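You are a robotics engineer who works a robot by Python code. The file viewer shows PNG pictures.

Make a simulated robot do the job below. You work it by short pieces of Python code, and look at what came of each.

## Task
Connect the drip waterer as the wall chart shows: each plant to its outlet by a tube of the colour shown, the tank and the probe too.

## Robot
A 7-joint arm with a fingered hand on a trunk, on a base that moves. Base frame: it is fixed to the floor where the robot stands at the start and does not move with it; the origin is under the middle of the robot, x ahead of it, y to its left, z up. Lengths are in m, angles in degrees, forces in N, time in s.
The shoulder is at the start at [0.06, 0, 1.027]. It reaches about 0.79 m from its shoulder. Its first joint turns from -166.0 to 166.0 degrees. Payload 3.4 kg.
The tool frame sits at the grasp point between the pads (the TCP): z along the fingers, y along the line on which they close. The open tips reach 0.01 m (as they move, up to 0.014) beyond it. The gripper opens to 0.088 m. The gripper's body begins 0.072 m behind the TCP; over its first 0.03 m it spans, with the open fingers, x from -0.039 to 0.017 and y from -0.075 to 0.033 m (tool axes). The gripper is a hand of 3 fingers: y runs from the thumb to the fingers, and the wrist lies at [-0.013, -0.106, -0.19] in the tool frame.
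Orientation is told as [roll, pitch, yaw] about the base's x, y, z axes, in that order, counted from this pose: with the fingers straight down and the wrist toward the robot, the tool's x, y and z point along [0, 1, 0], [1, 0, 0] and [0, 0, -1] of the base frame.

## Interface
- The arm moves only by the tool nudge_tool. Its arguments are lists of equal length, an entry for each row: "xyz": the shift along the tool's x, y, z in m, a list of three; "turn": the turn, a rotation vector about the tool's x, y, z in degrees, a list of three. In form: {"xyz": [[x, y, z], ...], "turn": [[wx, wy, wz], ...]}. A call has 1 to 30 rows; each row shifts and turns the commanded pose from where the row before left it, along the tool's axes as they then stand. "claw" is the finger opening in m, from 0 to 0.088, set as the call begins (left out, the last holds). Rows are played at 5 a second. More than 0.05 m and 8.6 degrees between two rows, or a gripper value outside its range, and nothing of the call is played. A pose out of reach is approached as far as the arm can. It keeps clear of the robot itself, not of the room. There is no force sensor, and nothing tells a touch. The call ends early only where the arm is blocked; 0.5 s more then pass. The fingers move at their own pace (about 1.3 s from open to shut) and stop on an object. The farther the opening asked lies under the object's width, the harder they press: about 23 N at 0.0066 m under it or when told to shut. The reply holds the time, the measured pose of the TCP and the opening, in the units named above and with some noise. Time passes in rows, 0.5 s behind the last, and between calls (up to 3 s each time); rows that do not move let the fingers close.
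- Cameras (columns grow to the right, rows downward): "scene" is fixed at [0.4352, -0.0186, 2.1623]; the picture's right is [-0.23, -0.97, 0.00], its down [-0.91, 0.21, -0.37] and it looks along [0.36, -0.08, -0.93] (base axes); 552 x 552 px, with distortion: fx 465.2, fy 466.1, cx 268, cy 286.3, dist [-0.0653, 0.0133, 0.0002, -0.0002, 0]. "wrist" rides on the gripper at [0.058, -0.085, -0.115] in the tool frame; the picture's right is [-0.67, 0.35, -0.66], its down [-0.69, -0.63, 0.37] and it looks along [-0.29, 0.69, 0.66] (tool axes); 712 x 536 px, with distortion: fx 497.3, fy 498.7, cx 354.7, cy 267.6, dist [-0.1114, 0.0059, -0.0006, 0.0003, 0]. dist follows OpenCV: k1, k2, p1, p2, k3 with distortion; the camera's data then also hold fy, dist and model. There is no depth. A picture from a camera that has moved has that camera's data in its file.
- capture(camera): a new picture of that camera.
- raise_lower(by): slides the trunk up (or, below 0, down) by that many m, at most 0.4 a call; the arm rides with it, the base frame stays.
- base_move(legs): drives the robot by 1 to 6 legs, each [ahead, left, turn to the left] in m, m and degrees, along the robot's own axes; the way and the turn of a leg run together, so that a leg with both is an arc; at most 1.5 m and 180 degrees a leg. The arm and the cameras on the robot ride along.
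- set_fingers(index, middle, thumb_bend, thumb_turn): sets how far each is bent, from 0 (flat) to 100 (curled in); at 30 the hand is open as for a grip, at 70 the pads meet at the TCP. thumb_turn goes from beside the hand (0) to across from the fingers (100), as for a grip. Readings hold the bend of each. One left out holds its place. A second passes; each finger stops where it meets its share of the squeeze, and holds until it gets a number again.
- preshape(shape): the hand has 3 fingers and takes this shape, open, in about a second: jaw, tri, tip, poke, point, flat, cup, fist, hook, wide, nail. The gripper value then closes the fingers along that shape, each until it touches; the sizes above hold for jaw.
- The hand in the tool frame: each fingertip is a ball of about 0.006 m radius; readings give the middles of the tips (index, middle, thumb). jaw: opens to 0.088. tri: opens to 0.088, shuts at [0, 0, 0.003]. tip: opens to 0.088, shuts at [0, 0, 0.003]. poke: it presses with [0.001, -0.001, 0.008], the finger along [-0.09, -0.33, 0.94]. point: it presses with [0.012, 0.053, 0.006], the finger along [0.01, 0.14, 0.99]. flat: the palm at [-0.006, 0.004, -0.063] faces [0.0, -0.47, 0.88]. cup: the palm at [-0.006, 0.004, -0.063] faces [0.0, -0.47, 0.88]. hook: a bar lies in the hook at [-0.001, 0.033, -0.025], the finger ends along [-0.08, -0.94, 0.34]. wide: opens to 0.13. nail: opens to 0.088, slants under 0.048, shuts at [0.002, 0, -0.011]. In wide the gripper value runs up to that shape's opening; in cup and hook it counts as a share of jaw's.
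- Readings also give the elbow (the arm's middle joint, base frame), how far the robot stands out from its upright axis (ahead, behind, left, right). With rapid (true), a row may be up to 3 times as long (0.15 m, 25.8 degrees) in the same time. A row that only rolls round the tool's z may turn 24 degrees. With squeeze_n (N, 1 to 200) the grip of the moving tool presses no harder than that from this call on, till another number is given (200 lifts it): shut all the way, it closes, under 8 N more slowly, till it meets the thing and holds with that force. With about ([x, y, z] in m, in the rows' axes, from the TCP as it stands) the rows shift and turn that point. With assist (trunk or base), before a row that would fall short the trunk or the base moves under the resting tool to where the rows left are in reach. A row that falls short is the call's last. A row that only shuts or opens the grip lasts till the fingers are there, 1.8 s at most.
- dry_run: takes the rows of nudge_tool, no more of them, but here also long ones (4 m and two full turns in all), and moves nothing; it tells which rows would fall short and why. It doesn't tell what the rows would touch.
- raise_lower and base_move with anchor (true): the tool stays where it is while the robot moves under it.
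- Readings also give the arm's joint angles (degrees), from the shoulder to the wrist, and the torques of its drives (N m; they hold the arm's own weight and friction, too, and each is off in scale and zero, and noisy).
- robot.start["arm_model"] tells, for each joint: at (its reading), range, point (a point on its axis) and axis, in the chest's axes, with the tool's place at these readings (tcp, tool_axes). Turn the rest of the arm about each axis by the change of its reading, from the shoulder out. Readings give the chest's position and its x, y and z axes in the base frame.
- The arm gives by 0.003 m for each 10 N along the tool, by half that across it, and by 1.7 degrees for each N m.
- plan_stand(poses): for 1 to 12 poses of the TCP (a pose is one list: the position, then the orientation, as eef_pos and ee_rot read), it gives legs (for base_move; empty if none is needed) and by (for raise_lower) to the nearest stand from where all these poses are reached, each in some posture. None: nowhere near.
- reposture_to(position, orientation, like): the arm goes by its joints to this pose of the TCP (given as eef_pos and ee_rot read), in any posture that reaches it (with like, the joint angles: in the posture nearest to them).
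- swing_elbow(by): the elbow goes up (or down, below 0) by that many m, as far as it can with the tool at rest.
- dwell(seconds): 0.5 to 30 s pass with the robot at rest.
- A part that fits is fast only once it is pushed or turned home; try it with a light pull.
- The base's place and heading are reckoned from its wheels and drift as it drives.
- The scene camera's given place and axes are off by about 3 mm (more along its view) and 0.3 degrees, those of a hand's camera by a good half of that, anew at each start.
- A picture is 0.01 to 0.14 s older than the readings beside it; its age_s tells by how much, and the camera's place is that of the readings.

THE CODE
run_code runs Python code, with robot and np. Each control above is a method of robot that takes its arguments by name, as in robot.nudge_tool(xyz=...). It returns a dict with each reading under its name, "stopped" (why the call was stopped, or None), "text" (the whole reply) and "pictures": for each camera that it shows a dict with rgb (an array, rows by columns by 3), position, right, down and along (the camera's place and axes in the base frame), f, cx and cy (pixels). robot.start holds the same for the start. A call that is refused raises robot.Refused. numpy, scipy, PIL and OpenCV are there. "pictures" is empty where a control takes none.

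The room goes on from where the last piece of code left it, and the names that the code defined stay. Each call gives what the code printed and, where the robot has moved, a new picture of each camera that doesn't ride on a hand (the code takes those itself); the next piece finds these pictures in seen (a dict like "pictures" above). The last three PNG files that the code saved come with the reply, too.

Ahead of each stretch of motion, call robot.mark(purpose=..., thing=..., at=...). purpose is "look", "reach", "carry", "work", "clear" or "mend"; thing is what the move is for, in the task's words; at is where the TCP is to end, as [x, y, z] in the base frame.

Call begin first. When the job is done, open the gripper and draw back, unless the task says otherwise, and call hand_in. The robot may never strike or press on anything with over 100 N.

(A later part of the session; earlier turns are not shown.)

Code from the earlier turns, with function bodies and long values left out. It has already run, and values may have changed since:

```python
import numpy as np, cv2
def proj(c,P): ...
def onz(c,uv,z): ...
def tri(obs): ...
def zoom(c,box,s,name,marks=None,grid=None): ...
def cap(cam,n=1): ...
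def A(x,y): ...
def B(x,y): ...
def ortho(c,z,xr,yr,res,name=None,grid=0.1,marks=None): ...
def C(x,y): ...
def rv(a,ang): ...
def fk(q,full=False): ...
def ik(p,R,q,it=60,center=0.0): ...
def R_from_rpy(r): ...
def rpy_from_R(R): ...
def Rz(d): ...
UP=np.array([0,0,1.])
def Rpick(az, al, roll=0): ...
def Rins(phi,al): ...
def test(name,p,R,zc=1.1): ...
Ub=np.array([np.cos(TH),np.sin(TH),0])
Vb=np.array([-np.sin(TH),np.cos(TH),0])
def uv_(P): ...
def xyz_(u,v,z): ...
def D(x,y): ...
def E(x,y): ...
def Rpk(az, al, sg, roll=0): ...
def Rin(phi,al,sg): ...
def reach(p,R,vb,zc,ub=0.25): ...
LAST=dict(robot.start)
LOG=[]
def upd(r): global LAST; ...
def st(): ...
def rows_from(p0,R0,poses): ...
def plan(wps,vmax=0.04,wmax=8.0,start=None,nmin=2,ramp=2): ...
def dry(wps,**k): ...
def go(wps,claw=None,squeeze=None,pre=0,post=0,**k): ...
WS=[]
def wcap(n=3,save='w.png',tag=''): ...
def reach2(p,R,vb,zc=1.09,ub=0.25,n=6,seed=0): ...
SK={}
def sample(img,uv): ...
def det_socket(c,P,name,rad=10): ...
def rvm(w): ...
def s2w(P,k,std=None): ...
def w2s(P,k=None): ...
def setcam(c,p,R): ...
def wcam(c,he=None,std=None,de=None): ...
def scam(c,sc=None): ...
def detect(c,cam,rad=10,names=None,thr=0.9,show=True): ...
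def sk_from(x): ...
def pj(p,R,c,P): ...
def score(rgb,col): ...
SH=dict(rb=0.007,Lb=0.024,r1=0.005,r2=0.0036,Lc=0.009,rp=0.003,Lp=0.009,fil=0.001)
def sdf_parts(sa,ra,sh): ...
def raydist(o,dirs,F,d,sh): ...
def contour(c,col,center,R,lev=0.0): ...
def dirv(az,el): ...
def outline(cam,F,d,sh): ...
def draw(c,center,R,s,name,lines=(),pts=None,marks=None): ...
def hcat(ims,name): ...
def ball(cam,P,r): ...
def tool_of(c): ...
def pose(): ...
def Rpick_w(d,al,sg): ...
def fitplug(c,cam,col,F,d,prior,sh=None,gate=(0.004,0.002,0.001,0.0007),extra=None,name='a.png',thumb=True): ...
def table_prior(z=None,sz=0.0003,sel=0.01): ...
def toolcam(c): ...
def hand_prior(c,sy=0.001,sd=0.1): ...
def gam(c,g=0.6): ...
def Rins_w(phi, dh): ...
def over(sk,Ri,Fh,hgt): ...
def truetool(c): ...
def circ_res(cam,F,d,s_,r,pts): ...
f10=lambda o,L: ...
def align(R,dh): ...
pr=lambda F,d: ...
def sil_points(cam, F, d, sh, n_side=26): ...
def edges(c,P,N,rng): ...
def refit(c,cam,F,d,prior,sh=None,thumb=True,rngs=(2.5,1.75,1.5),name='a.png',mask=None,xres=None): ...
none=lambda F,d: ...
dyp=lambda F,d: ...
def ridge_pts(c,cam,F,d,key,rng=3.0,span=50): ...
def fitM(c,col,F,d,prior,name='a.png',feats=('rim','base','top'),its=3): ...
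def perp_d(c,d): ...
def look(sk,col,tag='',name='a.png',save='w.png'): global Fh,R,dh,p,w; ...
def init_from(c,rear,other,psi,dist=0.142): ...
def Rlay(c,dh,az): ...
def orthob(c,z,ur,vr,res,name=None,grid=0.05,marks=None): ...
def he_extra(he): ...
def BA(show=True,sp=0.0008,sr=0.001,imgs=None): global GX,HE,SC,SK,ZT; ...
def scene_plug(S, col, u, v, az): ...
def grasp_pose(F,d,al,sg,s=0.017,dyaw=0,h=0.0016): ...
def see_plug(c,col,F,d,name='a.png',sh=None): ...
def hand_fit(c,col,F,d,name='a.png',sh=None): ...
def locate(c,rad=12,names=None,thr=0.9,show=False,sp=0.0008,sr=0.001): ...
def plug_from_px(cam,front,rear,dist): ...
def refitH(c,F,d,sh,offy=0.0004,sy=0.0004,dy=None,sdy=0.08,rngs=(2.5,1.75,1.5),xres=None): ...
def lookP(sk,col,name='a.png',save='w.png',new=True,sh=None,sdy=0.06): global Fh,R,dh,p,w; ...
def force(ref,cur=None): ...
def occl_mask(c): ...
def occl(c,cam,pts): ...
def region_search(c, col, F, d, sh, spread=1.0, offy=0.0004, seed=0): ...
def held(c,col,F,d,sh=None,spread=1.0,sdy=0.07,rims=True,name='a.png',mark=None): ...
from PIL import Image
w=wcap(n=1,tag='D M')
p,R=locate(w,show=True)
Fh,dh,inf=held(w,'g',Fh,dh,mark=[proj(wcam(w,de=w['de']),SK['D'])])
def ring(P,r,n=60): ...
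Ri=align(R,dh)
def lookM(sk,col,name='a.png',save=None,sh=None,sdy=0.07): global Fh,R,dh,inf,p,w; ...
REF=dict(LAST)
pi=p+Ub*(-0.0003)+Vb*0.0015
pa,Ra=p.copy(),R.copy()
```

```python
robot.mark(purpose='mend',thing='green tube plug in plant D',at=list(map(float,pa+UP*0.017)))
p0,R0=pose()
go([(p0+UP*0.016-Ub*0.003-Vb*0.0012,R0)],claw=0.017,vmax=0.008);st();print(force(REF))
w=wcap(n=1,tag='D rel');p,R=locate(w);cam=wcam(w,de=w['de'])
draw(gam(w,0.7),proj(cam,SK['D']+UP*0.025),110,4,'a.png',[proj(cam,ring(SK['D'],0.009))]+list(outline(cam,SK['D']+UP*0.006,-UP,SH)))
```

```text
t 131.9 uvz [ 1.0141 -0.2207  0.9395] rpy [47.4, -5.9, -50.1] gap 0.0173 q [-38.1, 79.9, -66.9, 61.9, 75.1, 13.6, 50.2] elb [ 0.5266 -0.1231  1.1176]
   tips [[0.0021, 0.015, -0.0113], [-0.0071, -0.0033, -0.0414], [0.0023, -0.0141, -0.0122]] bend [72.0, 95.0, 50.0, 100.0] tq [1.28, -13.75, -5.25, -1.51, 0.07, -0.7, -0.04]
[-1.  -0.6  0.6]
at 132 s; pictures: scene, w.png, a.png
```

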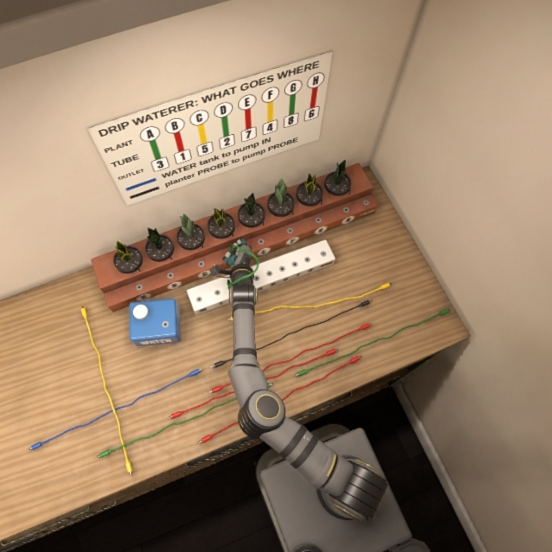

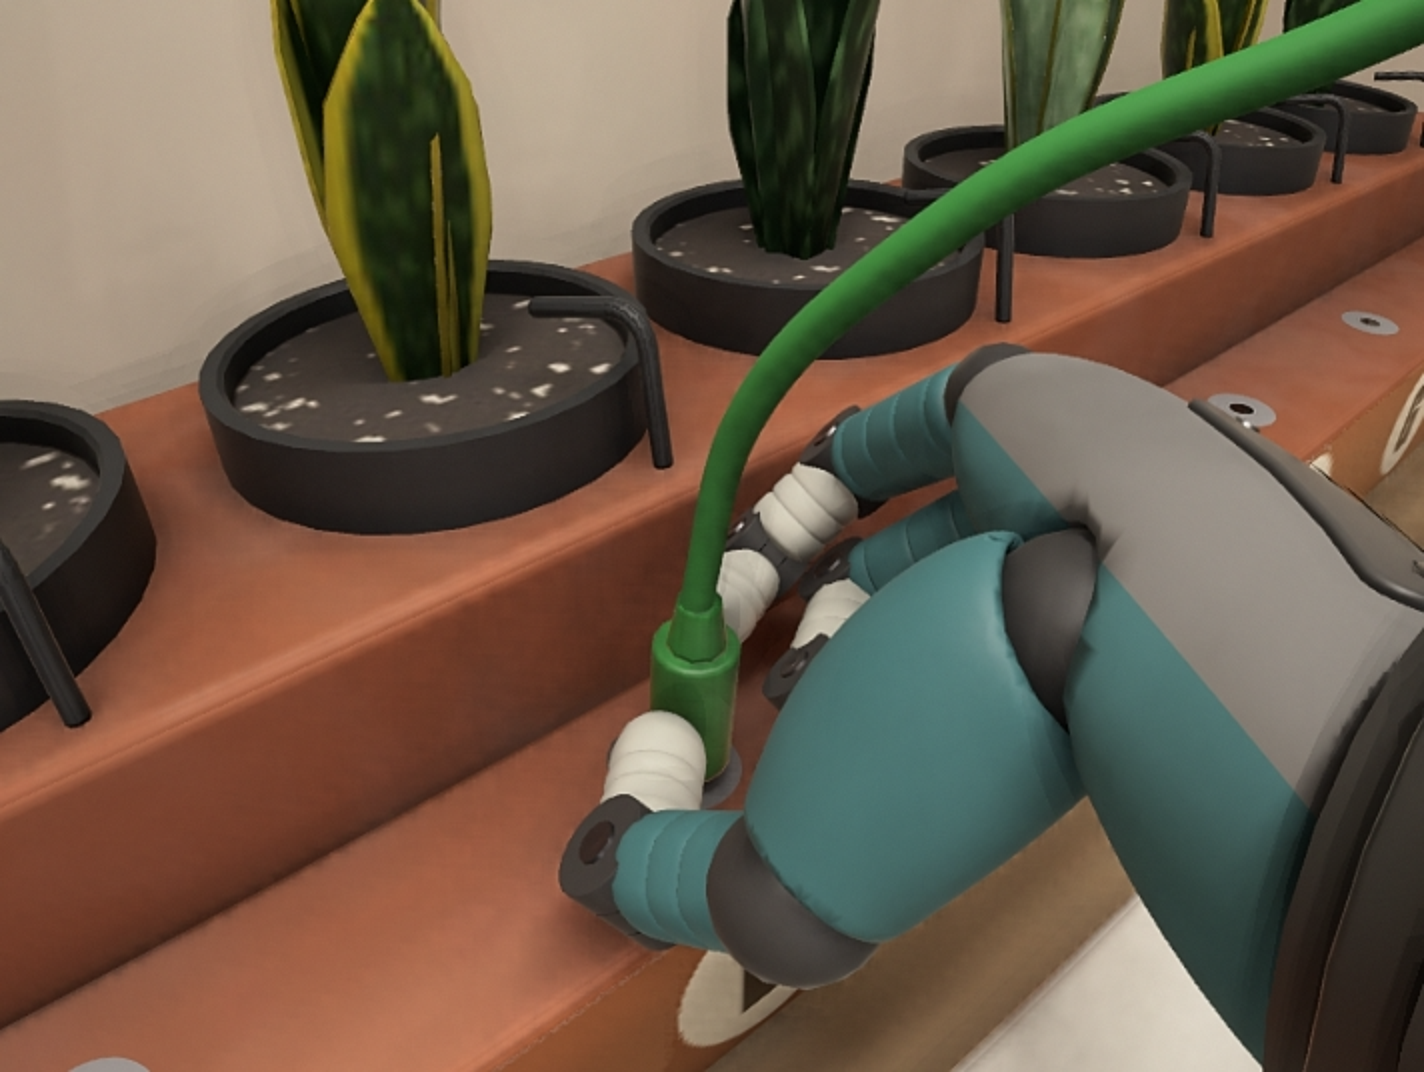

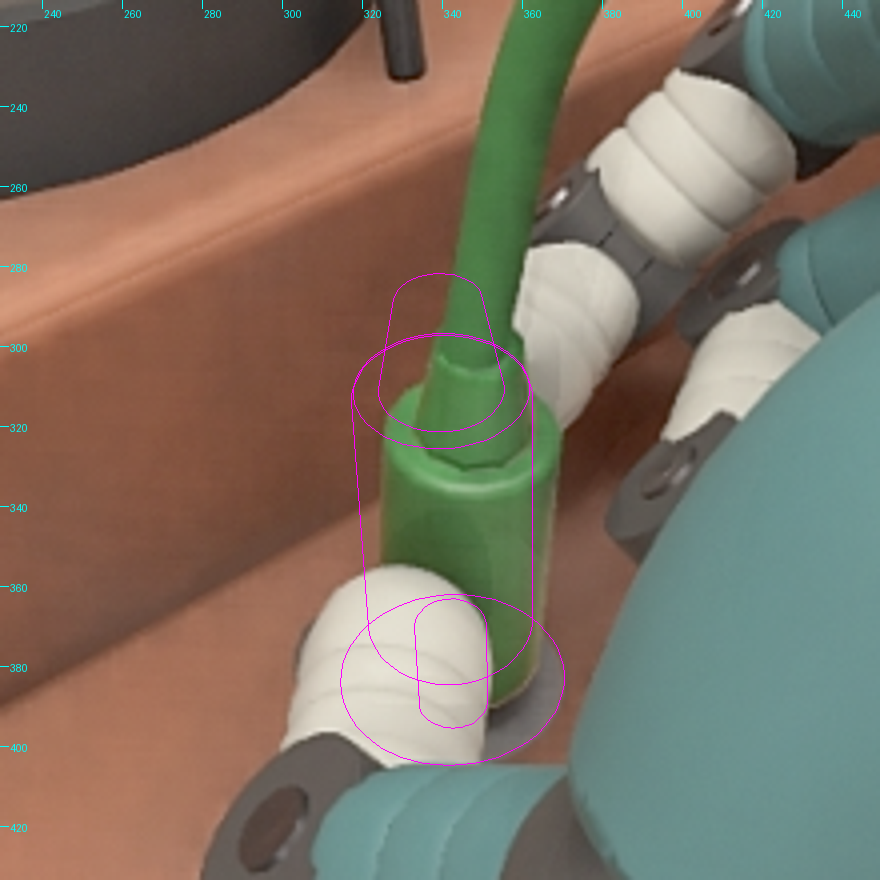

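```python
def standing(c,sk,col,h0=0.003,d0=None,sh=None,name='a.png',sp=0.0003,gate=(0.005,0.003,0.0015,0.001)):
    sh=sh or SH;cam=wcam(c,de=c['de']);P=SK[sk];d=-UP if d0 is None else d0
    def pri(F,d):
        q=F+d*((P[2]-0.002-F[2])/d[2]);return np.r_[(q-P)[:2]/sp,d[:2]/0.15]
    F1,d1,_=fitplug(c,cam,col,P-d*h0,d,pri,gate=gate,name=None,sh=sh)
    F2,d2,inf=refit(c,cam,F1,d1,pri,sh=sh,rngs=(2.5,1.5),name=name)
    print('standing: gap %.1f'%((F2-P)[2]*1e3),'tilt',np.round(np.degrees(uv_(d2)[:2]),1),'rear',np.round(uv_(F2-d2*sh['Lb']-P)*1e3,1),inf['n'],inf['med'],inf['sd'])
    return F2,d2,inf
Fs,ds,inf=standing(w,'D','g',d0=-(UP-0.05*Vb-0.05*Ub)/np.linalg.norm(UP-0.05*Vb-0.05*Ub))
mid=(w['tips'][0]+w['tips'][2])/2;print(np.round(uv_(p+R@mid-SK['D'])*1e3,1))
```

```text
standing: gap 3.1 tilt [4.  1.7] rear [-2.2 -1.  27.3] 64 0.14 [0.34 0.19 0.39 0.91 0.22]
[-1.9 -1.3 18.9]
at 132 s; pictures: a.png
```

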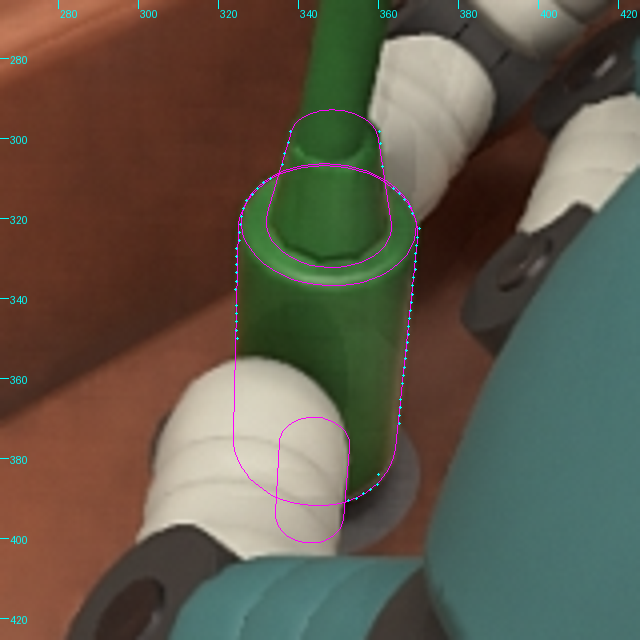

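```python
robot.mark(purpose='work',thing='green tube plug into plant D',at=list(map(float,p+UP*0.003)))
go([(p+UP*0.0148-Ub*0.0005,R)],start=(p,R),vmax=0.008)
upd(robot.nudge_tool(xyz=[[0,0,0]],turn=[[0,0,0]],claw=0.0,squeeze_n=12));st();REF=dict(LAST)
w=wcap(n=1,tag='D neck');p,R=locate(w);cam=wcam(w,de=w['de']);im1=draw(gam(w,0.7),proj(cam,SK['D']+UP*0.02),80,4,None,[proj(cam,ring(SK['D'],0.009))]+list(outline(cam,Fs,ds,SH)))
mid=(w['tips'][0]+w['tips'][2])/2;print(np.round(uv_(p+R@mid-SK['D'])*1e3,1))
im1.save('a.png')
```

```text
t 135.0 uvz [ 1.0152 -0.2186  0.9545] rpy [47.4, -5.9, -50.1] gap 0.0029 q [-38.6, 78.4, -67.9, 62.4, 74.1, 15.0, 50.7] elb [ 0.5264 -0.1209  1.1223]
   tips [[0.0028, 0.0054, -0.0113], [-0.0071, -0.0037, -0.0461], [0.0036, -0.0083, -0.0137]] bend [76.0, 99.0, 50.0, 100.0] tq [1.86, -12.3, -4.93, -0.86, -0.15, -0.15, -0.13]
[-3.4  1.3 35.3]
at 135 s; pictures: scene, w.png, a.png
```

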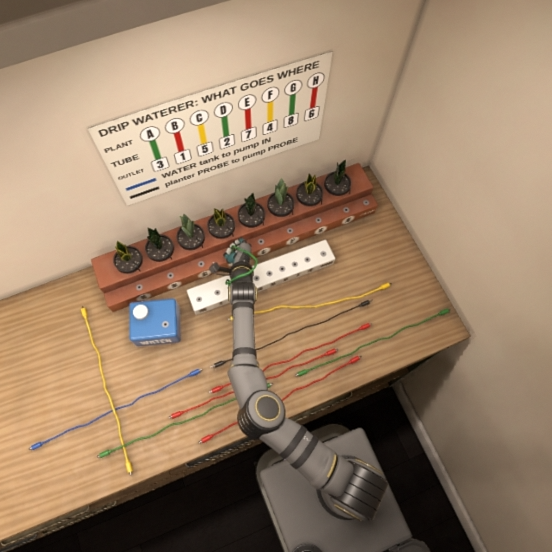

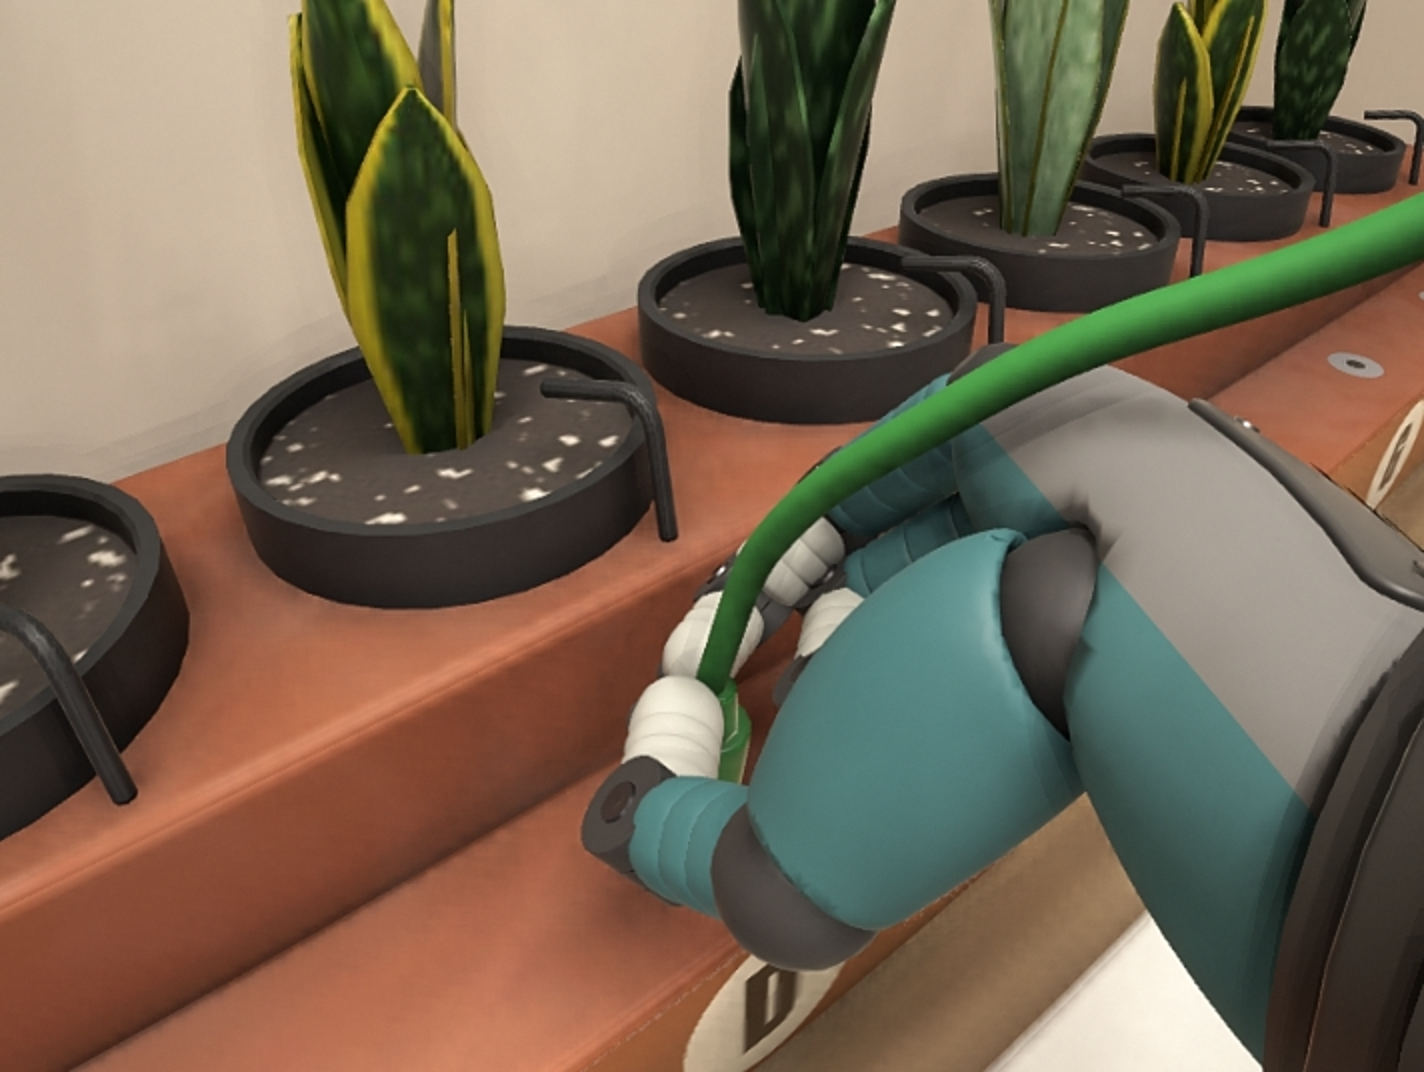

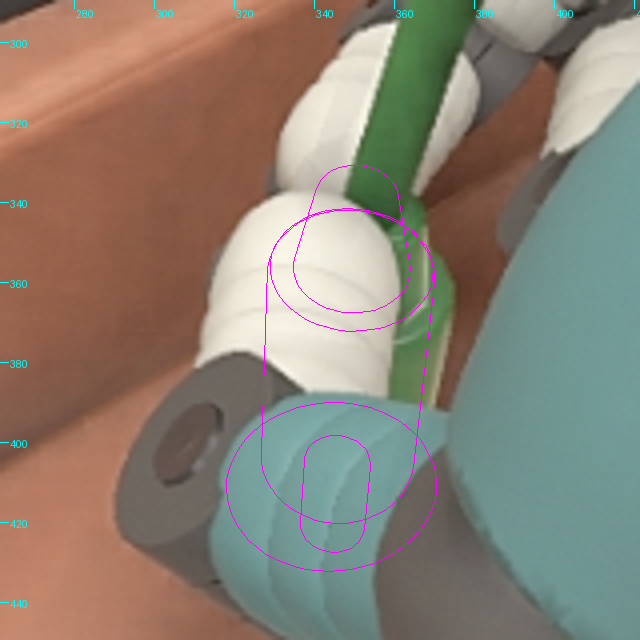

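```python
go([(p-UP*0.004+Ub*0.002+Vb*0.0005,R),(p-UP*0.014+Ub*0.0025+Vb*0.0005,R)],start=(p,R),vmax=0.006);st();print(force(REF))
w=wcap(n=1,tag='D neck');p,R=locate(w);cam=wcam(w,de=w['de']);im1=draw(gam(w,0.7),proj(cam,SK['D']+UP*0.02),80,5,'a.png',[proj(cam,ring(SK['D'],0.009))]+list(outline(cam,SK['D'],-UP,SH)))
mid=(w['tips'][0]+w['tips'][2])/2;print(np.round(uv_(p+R@mid-SK['D'])*1e3,1))
```

```text
t 136.3 uvz [ 1.0142 -0.2202  0.9523] rpy [47.8, -6.2, -50.2] gap 0.0039 q [-37.9, 79.7, -68.3, 61.0, 73.7, 14.6, 52.2] elb [ 0.5295 -0.1254  1.1197]
   tips [[0.0043, 0.0034, -0.0131], [-0.0065, -0.0022, -0.0495], [0.004, -0.0078, -0.0123]] bend [77.0, 100.0, 51.0, 100.0] tq [1.3, -1.69, 2.14, 2.98, -0.64, 3.24, -0.5]
[ -0.8   0.2 -17.7]
[-1.5  1.9 33.6]
at 136 s; pictures: scene, w.png, a.png
```

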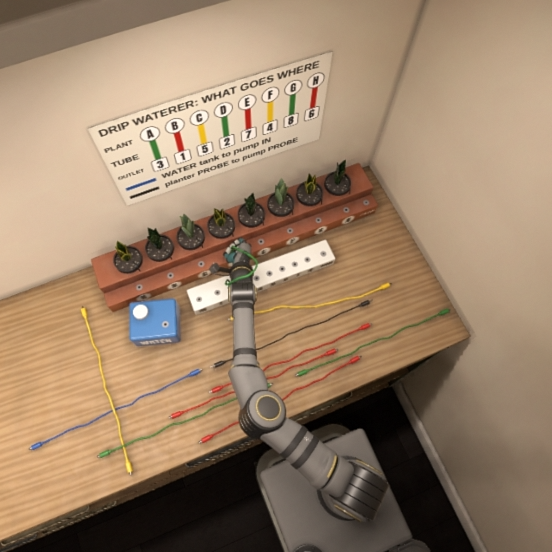

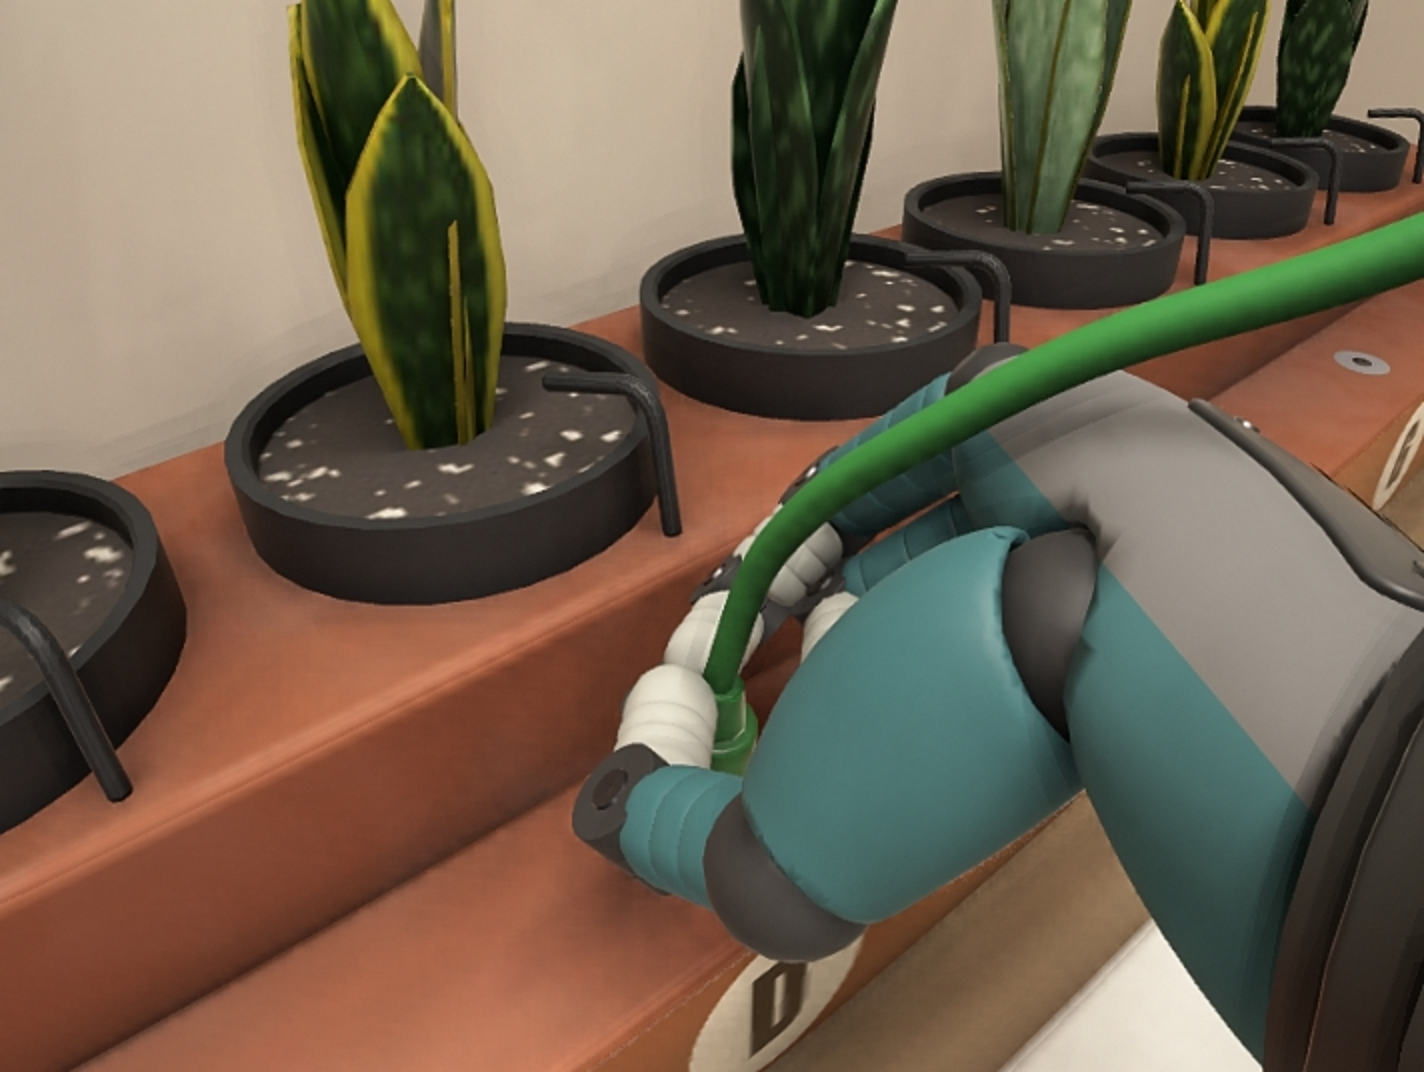

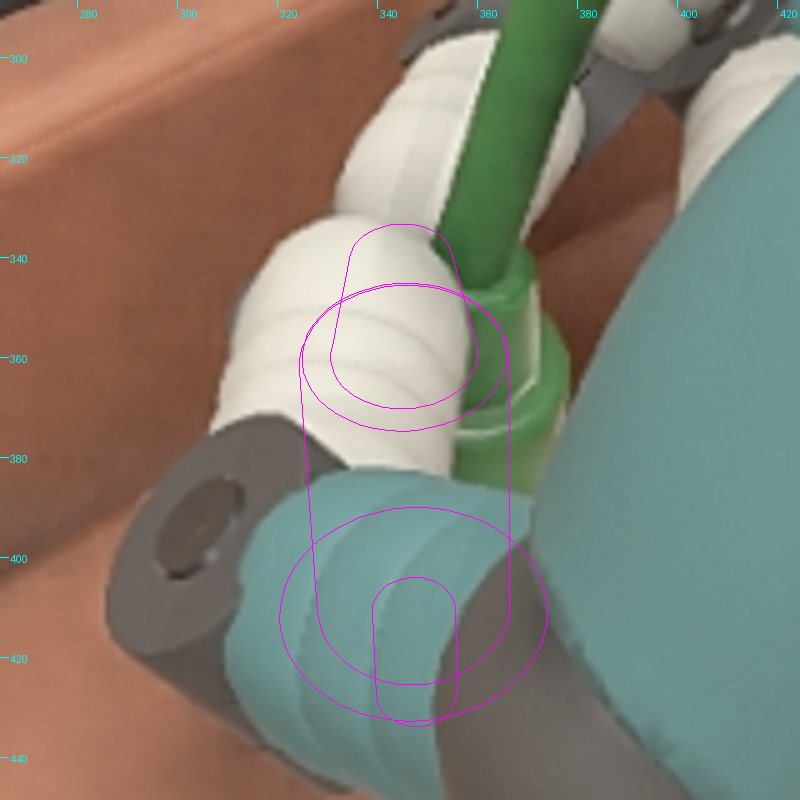

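```python
go([(p+Ub*0.0048+Vb*0.0003,R)],start=(p,R),vmax=0.004);st();print(force(REF))
w=wcap(n=1,tag='D neck');p,R=locate(w);cam=wcam(w,de=w['de']);im1=draw(gam(w,0.7),proj(cam,SK['D']+UP*0.02),80,5,'a.png',[proj(cam,ring(SK['D'],0.009))]+list(outline(cam,SK['D'],-UP,SH)))
mid=(w['tips'][0]+w['tips'][2])/2;print(np.round(uv_(p+R@mid-SK['D'])*1e3,1))
```

```text
t 137.5 uvz [ 1.0208 -0.2179  0.9431] rpy [47.3, -6.1, -50.1] gap 0.0 q [-36.9, 82.1, -69.8, 58.1, 72.8, 15.8, 55.7] elb [ 0.5314 -0.1271  1.1071]
   tips [[0.0033, 0.0011, -0.0122], [-0.0065, -0.0022, -0.0495], [0.0041, -0.0057, -0.0113]] bend [77.0, 100.0, 54.0, 100.0] tq [1.95, -11.48, -4.4, -0.19, -0.07, -0.19, -0.08]
[ 3.1 -0.6 -1.8]
[ 4.8  4.2 22.2]
at 137 s; pictures: scene, w.png, a.png
```

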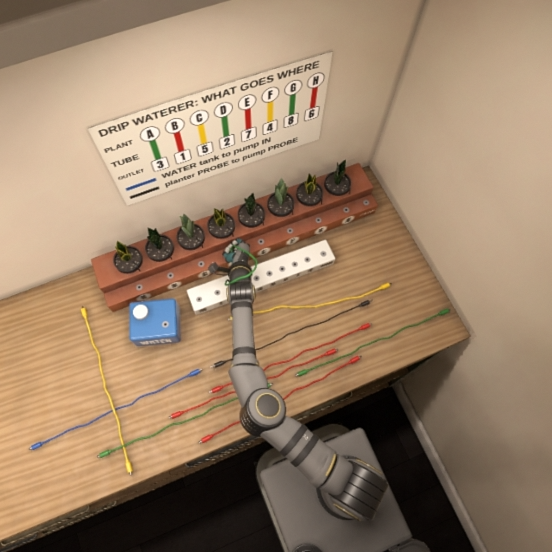

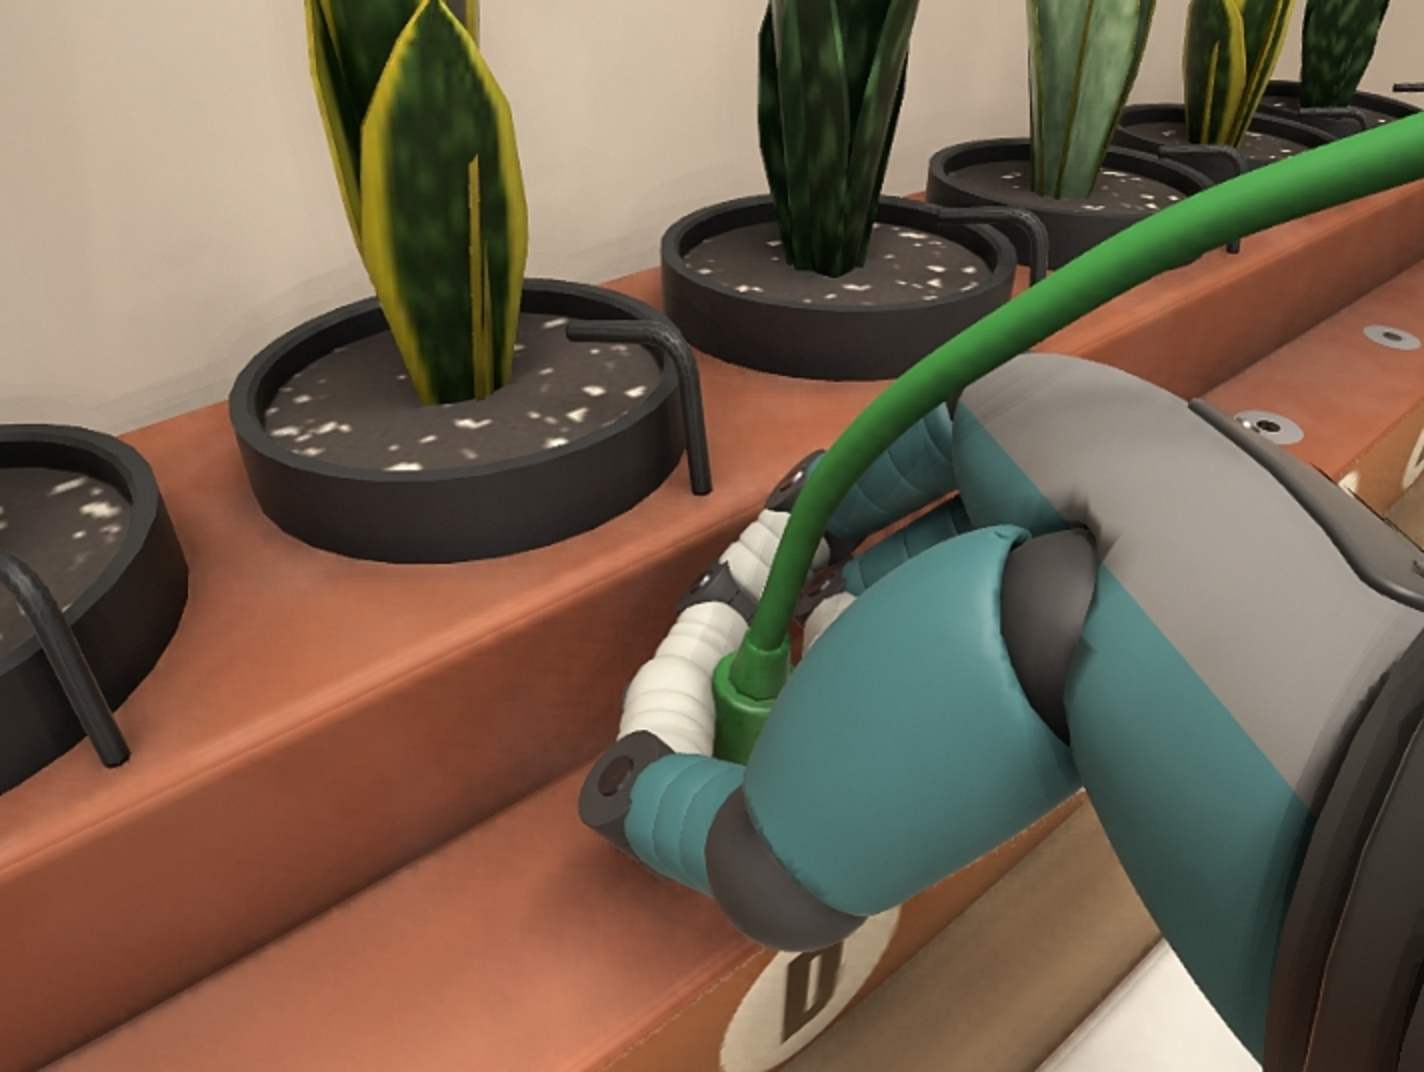

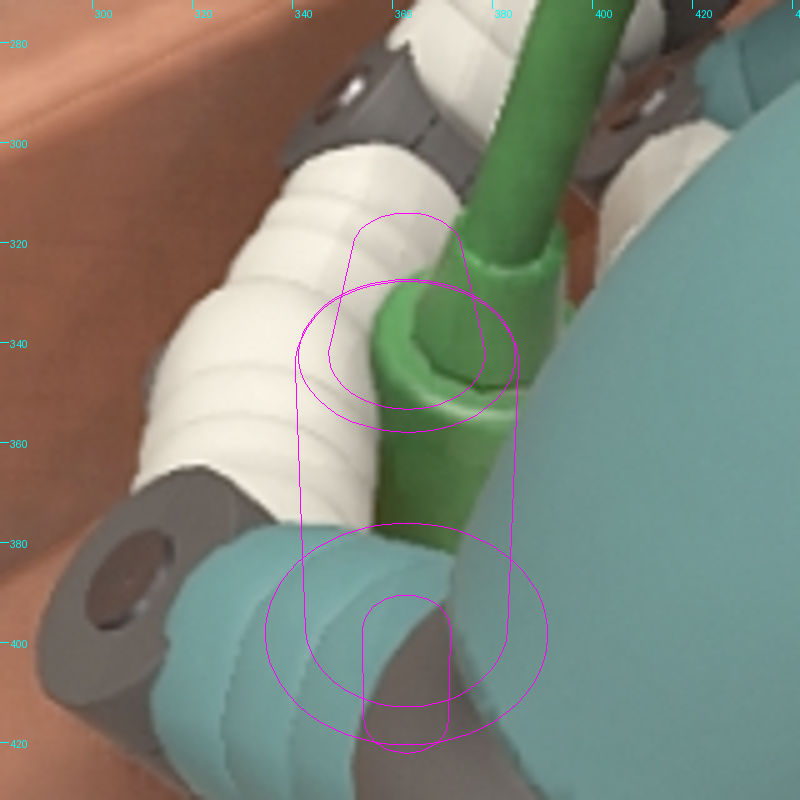

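```python
for i,c in enumerate(WS):
    print(i,c.get('tag'),np.round(uv_(c['p']),4),end=' ; ')
print()
for i,l in enumerate(LOG):
    if l['clock']>70:
        print(i,l['clock'],np.round(uv_(np.array(l['eef_pos'])),4),l['finger_gap'],l['shape'],np.round(l['joint torques'],1).tolist())
```

```text
0 None [ 0.1799 -0.3428  1.1939] ; 1 None [ 0.4806 -0.5653  1.2536] ; 2  [ 0.4807 -0.5652  1.254 ] ; 3  [ 0.8342 -0.4484  0.9338] ; 4 G3R pre [ 0.8385 -0.4765  0.8889] ; 5 G3R closed [ 0.8394 -0.4786  0.8891] ; 6 G3R lifted [ 0.8364 -0.4805  0.9145] ; 7 D hover [ 1.0106 -0.2278  0.9711] ; 8 D near [ 1.0079 -0.2253  0.9499] ; 9 D in [ 1.0083 -0.2264  0.9468] ; 10 D near2 [ 1.0053 -0.2256  0.9498] ; 11 D [ 1.0057 -0.2261  0.945 ] ; 12 D [ 1.0057 -0.2285  0.9423] ; 13 D [ 1.0062 -0.2259  0.942 ] ; 14 D [ 1.0084 -0.2244  0.939 ] ; 15 D [ 1.0062 -0.2265  0.9414] ; 16 D [ 1.0055 -0.2271  0.9459] ; 17 D [ 1.0036 -0.2279  0.9396] ; 18 lay [ 0.8239 -0.4368  0.9129] ; 19 laid [ 0.8254 -0.4396  0.9276] ; 20 G3L hover [ 0.7888 -0.0223  0.9247] ; 21 G3L pre [ 0.7872 -0.0014  0.8925] ; 22 G3L lifted [ 0.779  -0.0166  0.924 ] ; 23 D hoverP [ 1.0022 -0.2173  0.9733] ; 24 DP [ 1.004  -0.2176  0.9529] ; 25 cable hover [ 0.9587 -0.2962  0.9684] ; 26 cable pinch [ 0.9667 -0.2857  0.9322] ; 27 cable up [ 0.9457 -0.2857  1.0082] ; 28 cable down [ 0.7754 -0.2265  0.892 ] ; 29 G3L hover2 [ 0.7762 -0.1637  0.9285] ; 30 G3L pre [ 0.7664 -0.1386  0.8895] ; 31 G3L closed [ 0.767  -0.1382  0.89  ] ; 32 G3L lifted [ 0.766  -0.1382  0.921 ] ; 33 check [ 0.766  -0.1382  0.921 ] ; 34 nail hover [ 0.7767 -0.1537  0.9276] ; 35 nail pre [ 0.7603 -0.1293  0.8769] ; 36 nail closed [ 0.7617 -0.1291  0.8751] ; 37 nail lifted [ 0.76   -0.1297  0.9014] ; 38 2P [ 0.9126 -0.1872  0.9545] ; 39 2P [ 0.9143 -0.1883  0.9483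] ; 40 2P [ 0.914  -0.1893  0.9412] ; 41 2P [ 0.9147 -0.1885  0.938 ] ; 42 2P [ 0.9149 -0.1902  0.9325] ; 43 2P [ 0.9135 -0.1904  0.9357] ; 44 2 clear [ 0.9031 -0.1621  0.9675] ; 45 G3R hover [ 0.7831 -0.5219  0.9195] ; 46 G3R pre [ 0.7865 -0.5483  0.8792] ; 47 G3R closed [ 0.7897 -0.5491  0.8813] ; 48 G3R lifted [ 0.7867 -0.548   0.9034] ; 49 D M [ 1.012  -0.2201  0.9549] ; 50 D M [ 1.0123 -0.223   0.9449] ; 51 D M [ 1.0128 -0.2212  0.942 ] ; 52 D M [ 1.0147 -0.2174  0.9287] ; 53 D rel [ 1.0134 -0.2209  0.9389] ; 54 D neck [ 1.0119 -0.2205  0.9554] ; 55 D neck [ 1.014  -0.2204  0.9519] ; 56 D neck [ 1.0193 -0.2186  0.9415] ; 
29 70.1 [ 0.9589 -0.2955  0.9701] 0.0218 tip [1.5, -13.5, -4.0, -3.2, 0.2, -0.5, -0.1]
30 71.8 [ 0.9676 -0.2842  0.9333] 0.0184 tip [1.3, -13.4, -4.3, -2.4, 0.0, -0.5, -0.0]
31 73.3 [ 0.9675 -0.2847  0.9331] 0.0001 tip [1.4, -13.7, -4.6, -2.7, 0.0, -0.5, 0.0]
32 75.2 [ 0.9466 -0.2843  1.0077] 0.0001 tip [0.8, -13.4, -4.8, -2.8, -0.0, -0.5, -0.0]
33 79.1 [ 0.7751 -0.2244  0.894 ] 0.0001 tip [1.2, -8.5, -2.4, -3.0, 0.3, 0.4, -0.0]
34 80.3 [ 0.8005 -0.2456  0.893 ] 0.0001 tip [0.9, -9.0, -3.0, -3.4, 0.2, 0.2, 0.0]
35 84.2 [ 0.7755 -0.1625  0.928 ] 0.025 tip [1.6, -10.9, -2.0, -4.1, 0.4, 0.5, -0.0]
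36 85.9 [ 0.768  -0.1379  0.89  ] 0.024 tip [0.5, -7.8, -1.0, -1.0, -0.7, -0.6, -0.3]
37 86.8 [ 0.7676 -0.1356  0.8899] 0.0029 tip [0.6, -6.6, -1.9, -0.6, -1.4, -0.4, -0.2]
38 88.2 [ 0.7674 -0.1373  0.9212] 0.0015 tip [1.4, -12.4, -2.4, -3.8, 0.4, 0.6, 0.0]
39 89.6 [ 0.766  -0.1375  0.8947] 0.0034 tip [1.6, -11.7, -2.0, -3.3, 0.5, 0.4, -0.1]
40 92.4 [ 0.7764 -0.1524  0.9289] 0.0241 tip [1.7, -11.5, -2.0, -4.0, 0.4, 0.5, 0.0]
41 93.3 [ 0.7765 -0.1523  0.929 ] 0.0817 nail [1.3, -12.0, -2.1, -3.9, 0.4, 0.4, -0.0]
42 95.3 [ 0.7764 -0.1523  0.929 ] 0.0219 nail [1.1, -12.0, -1.9, -3.8, 0.4, 0.4, -0.0]
43 96.9 [ 0.7601 -0.1287  0.8764] 0.0234 nail [1.2, -9.7, -1.4, -2.7, 0.0, 0.1, -0.1]
44 97.8 [ 0.762  -0.127   0.8773] 0.015 nail [1.3, -9.8, -2.3, -2.0, -0.3, 0.1, -0.1]
45 99.7 [ 0.7603 -0.1286  0.9017] 0.005 nail [1.4, -12.1, -2.2, -3.8, 0.4, 0.6, 0.0]
46 103.2 [ 0.9138 -0.1881  0.9566] 0.0045 nail [1.1, -11.8, -5.9, -0.4, -0.2, -0.5, 0.0]
47 104.5 [ 0.9147 -0.1884  0.9491] 0.0046 nail [1.0, -12.0, -6.5, -0.2, -0.4, -0.2, 0.0]
48 106.5 [ 0.9152 -0.1875  0.9416] 0.0043 nail [0.8, -11.4, -4.9, 0.4, -0.1, -0.1, -0.0]
49 108.0 [ 0.9156 -0.1875  0.9372] 0.0044 nail [1.3, -8.8, -1.6, 1.0, 0.6, 0.8, 0.1]
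50 109.5 [ 0.9145 -0.1892  0.9326] 0.0046 nail [1.4, -8.6, -0.8, 1.4, 0.7, 1.0, 0.1]
51 110.6 [ 0.9156 -0.1893  0.9344] 0.0042 nail [1.0, -13.3, -7.1, 0.7, -0.6, -0.0, -0.1]
52 113.3 [ 0.9034 -0.1618  0.966 ] 0.025 nail [1.6, -12.7, -6.4, -0.1, -0.4, -0.2, -0.0]
53 116.6 [ 0.7829 -0.5214  0.9195] 0.0206 nail [1.5, -11.0, -6.2, -0.9, -0.1, -0.5, -0.0]
54 118.6 [ 0.7878 -0.5476  0.8807] 0.021 nail [1.2, -9.5, -4.7, -1.2, 0.3, -0.2, 0.1]
55 119.4 [ 0.7882 -0.5473  0.8804] 0.021 nail [1.1, -7.6, -0.5, -0.1, 0.7, 0.8, 0.1]
56 120.3 [ 0.7899 -0.5471  0.8804] 0.0158 nail [0.8, -6.0, 0.8, 1.3, 0.5, 2.3, 0.0]
57 122.0 [ 0.788  -0.5457  0.9029] 0.0101 nail [0.9, -11.4, -6.8, -0.7, -0.2, -0.3, -0.0]
58 126.1 [ 1.0129 -0.2187  0.9538] 0.0079 nail [1.3, -13.5, -5.2, -1.8, 0.0, -0.7, -0.1]
59 127.4 [ 1.0133 -0.2222  0.9464] 0.0079 nail [0.6, -13.3, -5.3, -1.7, 0.1, -0.7, -0.1]
60 129.0 [ 1.012  -0.2205  0.9408] 0.0083 nail [1.3, -11.4, -4.2, -1.3, -0.1, 0.0, -0.1]
61 130.4 [ 1.0162 -0.2168  0.9277] 0.0084 nail [3.0, -6.8, -2.2, 1.6, -0.5, 1.5, -0.2]
62 131.9 [ 1.0141 -0.2207  0.9395] 0.0173 nail [1.3, -13.8, -5.2, -1.5, 0.1, -0.7, -0.0]
63 133.3 [ 1.0147 -0.2188  0.9543] 0.0171 nail [0.8, -13.6, -5.3, -1.7, 0.1, -0.7, -0.1]
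64 135.0 [ 1.0152 -0.2186  0.9545] 0.0029 nail [1.9, -12.3, -4.9, -0.9, -0.2, -0.2, -0.1]
65 136.3 [ 1.0142 -0.2202  0.9523] 0.0039 nail [1.3, -1.7, 2.1, 3.0, -0.6, 3.2, -0.5]
66 137.5 [ 1.0208 -0.2179  0.9431] 0.0 nail [2.0, -11.5, -4.4, -0.2, -0.1, -0.2, -0.1]
at 137 s; pictures: none, as the robot has not moved
```

```python
for i in range(47,52): print(i,force(LOG[46],LOG[i]))
for i in range(59,67): print(i,force(LOG[58],LOG[i]))
ims=[draw(gam(WS[i],0.7),(315,325),75,3,None) for i in range(39,44)]
hcat(ims,'a.png')
```

```text
47 [-2.5 -0.   1.6]
48 [-2.  -0.3 -1. ]
49 [-3.8 -1.1 -7.5]
50 [-4.3 -1.5 -8.5]
51 [-4.2 -0.5  4.1]
59 [-0.3  0.4  0.1]
60 [-0.9  0.1 -3.2]
61 [-5.  -2.6 -9.4]
62 [-1.3 -0.2  0.7]
63 [-0.6  0.2  0.4]
64 [-3.5 -0.8 -1.2]
65 [ -4.3  -0.7 -18.8]
66 [-0.5 -1.5 -2.8]
at 137 s; pictures: none, as the robot has not moved
```

View a.png

```text
The path a.png is not an absolute path, it should start with `/`. Maybe you meant /a.png?
```

```python
import os
print(os.getcwd(),[im.size for im in ims])
W=Image.new('RGB',(1350,900))
for i,im in enumerate(ims): W.paste(im,((i%3)*450,(i//3)*450))
W.save('b.png')
```

```text
/workdir/runs/start0 [(450, 450), (450, 450), (450, 450), (450, 450), (450, 450)]
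at 137 s; pictures: b.png
```

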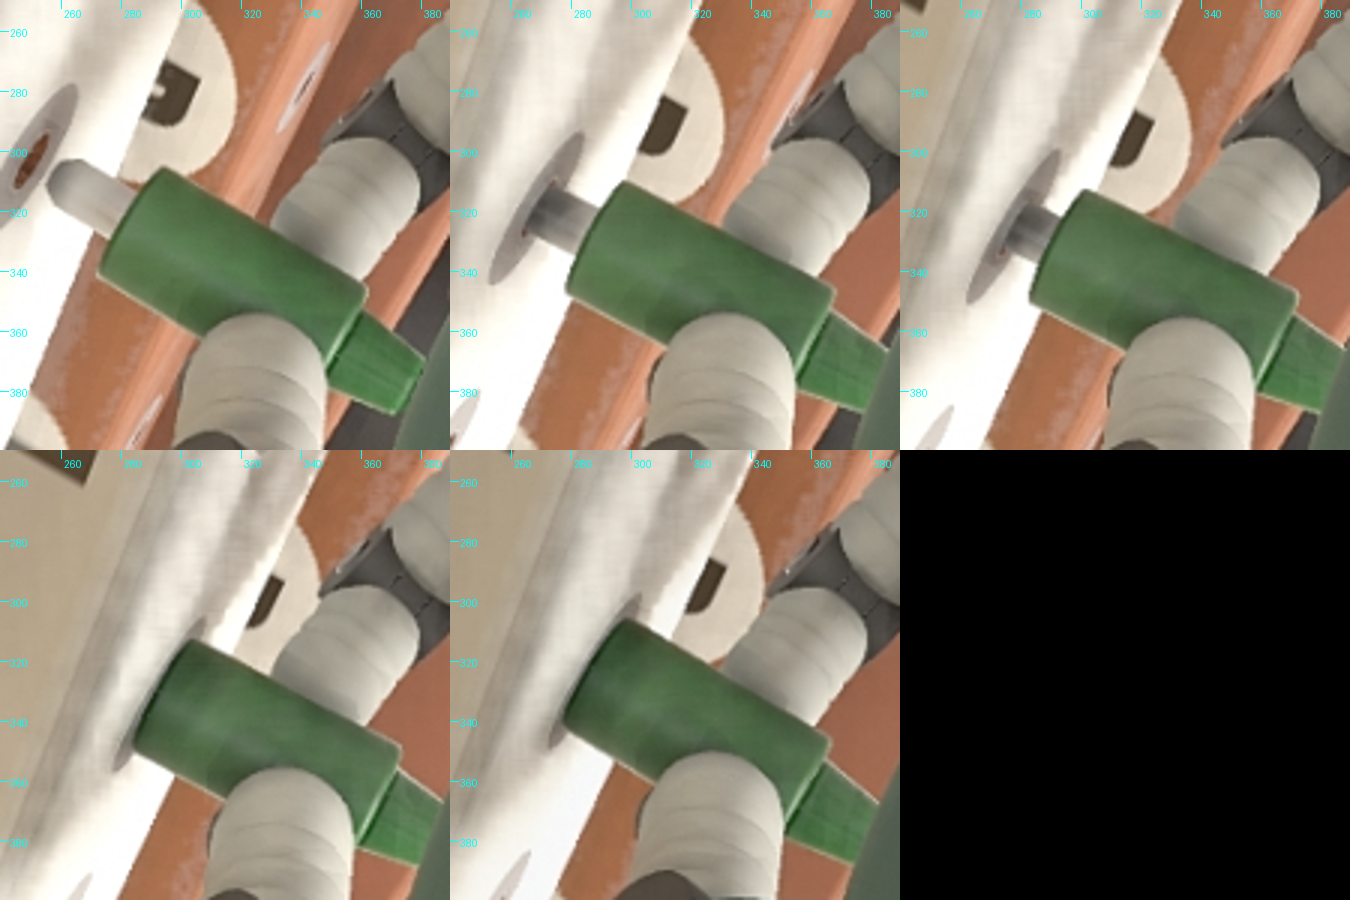

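```python
robot.mark(purpose='mend',thing='green tube plug in plant D',at=list(map(float,p-Ub*0.007-Vb*0.005)))
go([(p-Ub*0.008-Vb*0.0058-UP*0.0002,R)],start=(p,R),claw=0.019,pre=2,vmax=0.006);st();print(force(LOG[58]))
w=wcap(n=1,tag='D rel2',save=None);p,R=locate(w)
Fs,ds,inf=standing(w,'D','g',d0=ds,gate=(0.006,0.004,0.002,0.001))
mid=(w['tips'][0]+w['tips'][2])/2;print(list(w['obs']),np.round(uv_(p+R@mid-SK['D'])*1e3,1))
```

```text
t 139.9 uvz [ 1.0125 -0.224   0.9407] rpy [47.3, -6.0, -50.1] gap 0.02 q [-37.5, 78.5, -65.1, 62.7, 74.9, 12.6, 48.3] elb [ 0.5306 -0.1243  1.1217]
   tips [[0.0013, 0.0164, -0.0101], [-0.0068, -0.0029, -0.0391], [0.0005, -0.0168, -0.0109]] bend [71.0, 93.0, 50.0, 100.0] tq [1.29, -13.62, -5.07, -1.66, 0.07, -0.69, -0.03]
[-0.4 -0.   0.2]
standing: gap 3.2 tilt [-3.8  2.8] rear [ 1.7 -1.7 27.5] 60 0.15 [0.39 0.19 0.49 1.65 0.27]
['G'] [-2.8 -5.4 18.4]
at 140 s; pictures: scene, a.png
```

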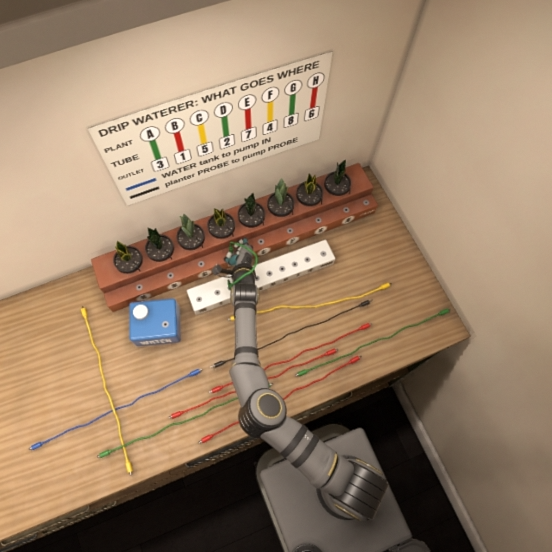

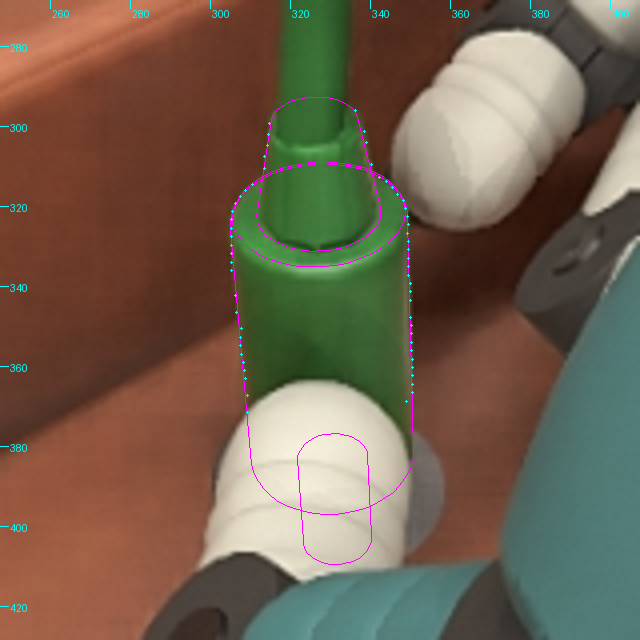

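```python
go([(p+Ub*0.0023+Vb*0.0027+UP*0.0018,R)],start=(p,R),vmax=0.006)
upd(robot.nudge_tool(xyz=[[0,0,0]],turn=[[0,0,0]],claw=0.0,squeeze_n=20));st();print(force(LOG[58]))
w=wcap(n=1,tag='D pinch2',save=None);p,R=locate(w)
Fs,ds,inf=standing(w,'D','g',d0=-UP,gate=(0.006,0.004,0.002,0.001),name='b.png')
Fh,dh=R.T@(Fs-p),R.T@ds
lookM('D','g')
```

```text
t 142.7 uvz [ 1.0139 -0.2206  0.9418] rpy [47.3, -6.0, -50.1] gap 0.0082 q [-37.7, 79.5, -66.6, 61.5, 74.0, 13.7, 50.9] elb [ 0.5267 -0.1234  1.1157]
   tips [[0.0031, 0.0096, -0.011], [-0.0077, -0.003, -0.045], [0.0016, -0.0127, -0.0119]] bend [74.0, 98.0, 50.0, 100.0] tq [1.22, -13.86, -5.47, -1.88, 0.07, -0.74, 0.0]
[-0.7  0.1  0.8]
standing: gap 3.6 tilt [ 0.5 -0.1] rear [-0.6 -0.4 27.9] 60 0.15 [0.36 0.19 0.42 1.02 0.25]
held al 42.6 dy -0.101 (region -0.111) s -17.7 out 1.5 n 60 med 0.11 dl 0.01 {'rim': (13, -0.08), 'base': (13, -0.03), 'top': (13, 0.05)} thumb x 1.6
['G'] F [-0.0097 -0.0028  0.0016] d [-0.7327 -0.1007  0.673 ] tip-sock [-0.1 -0.8 -5.8] tilt [ 0.  -0.1] t 142.7
at 143 s; pictures: scene, b.png, a.png
```

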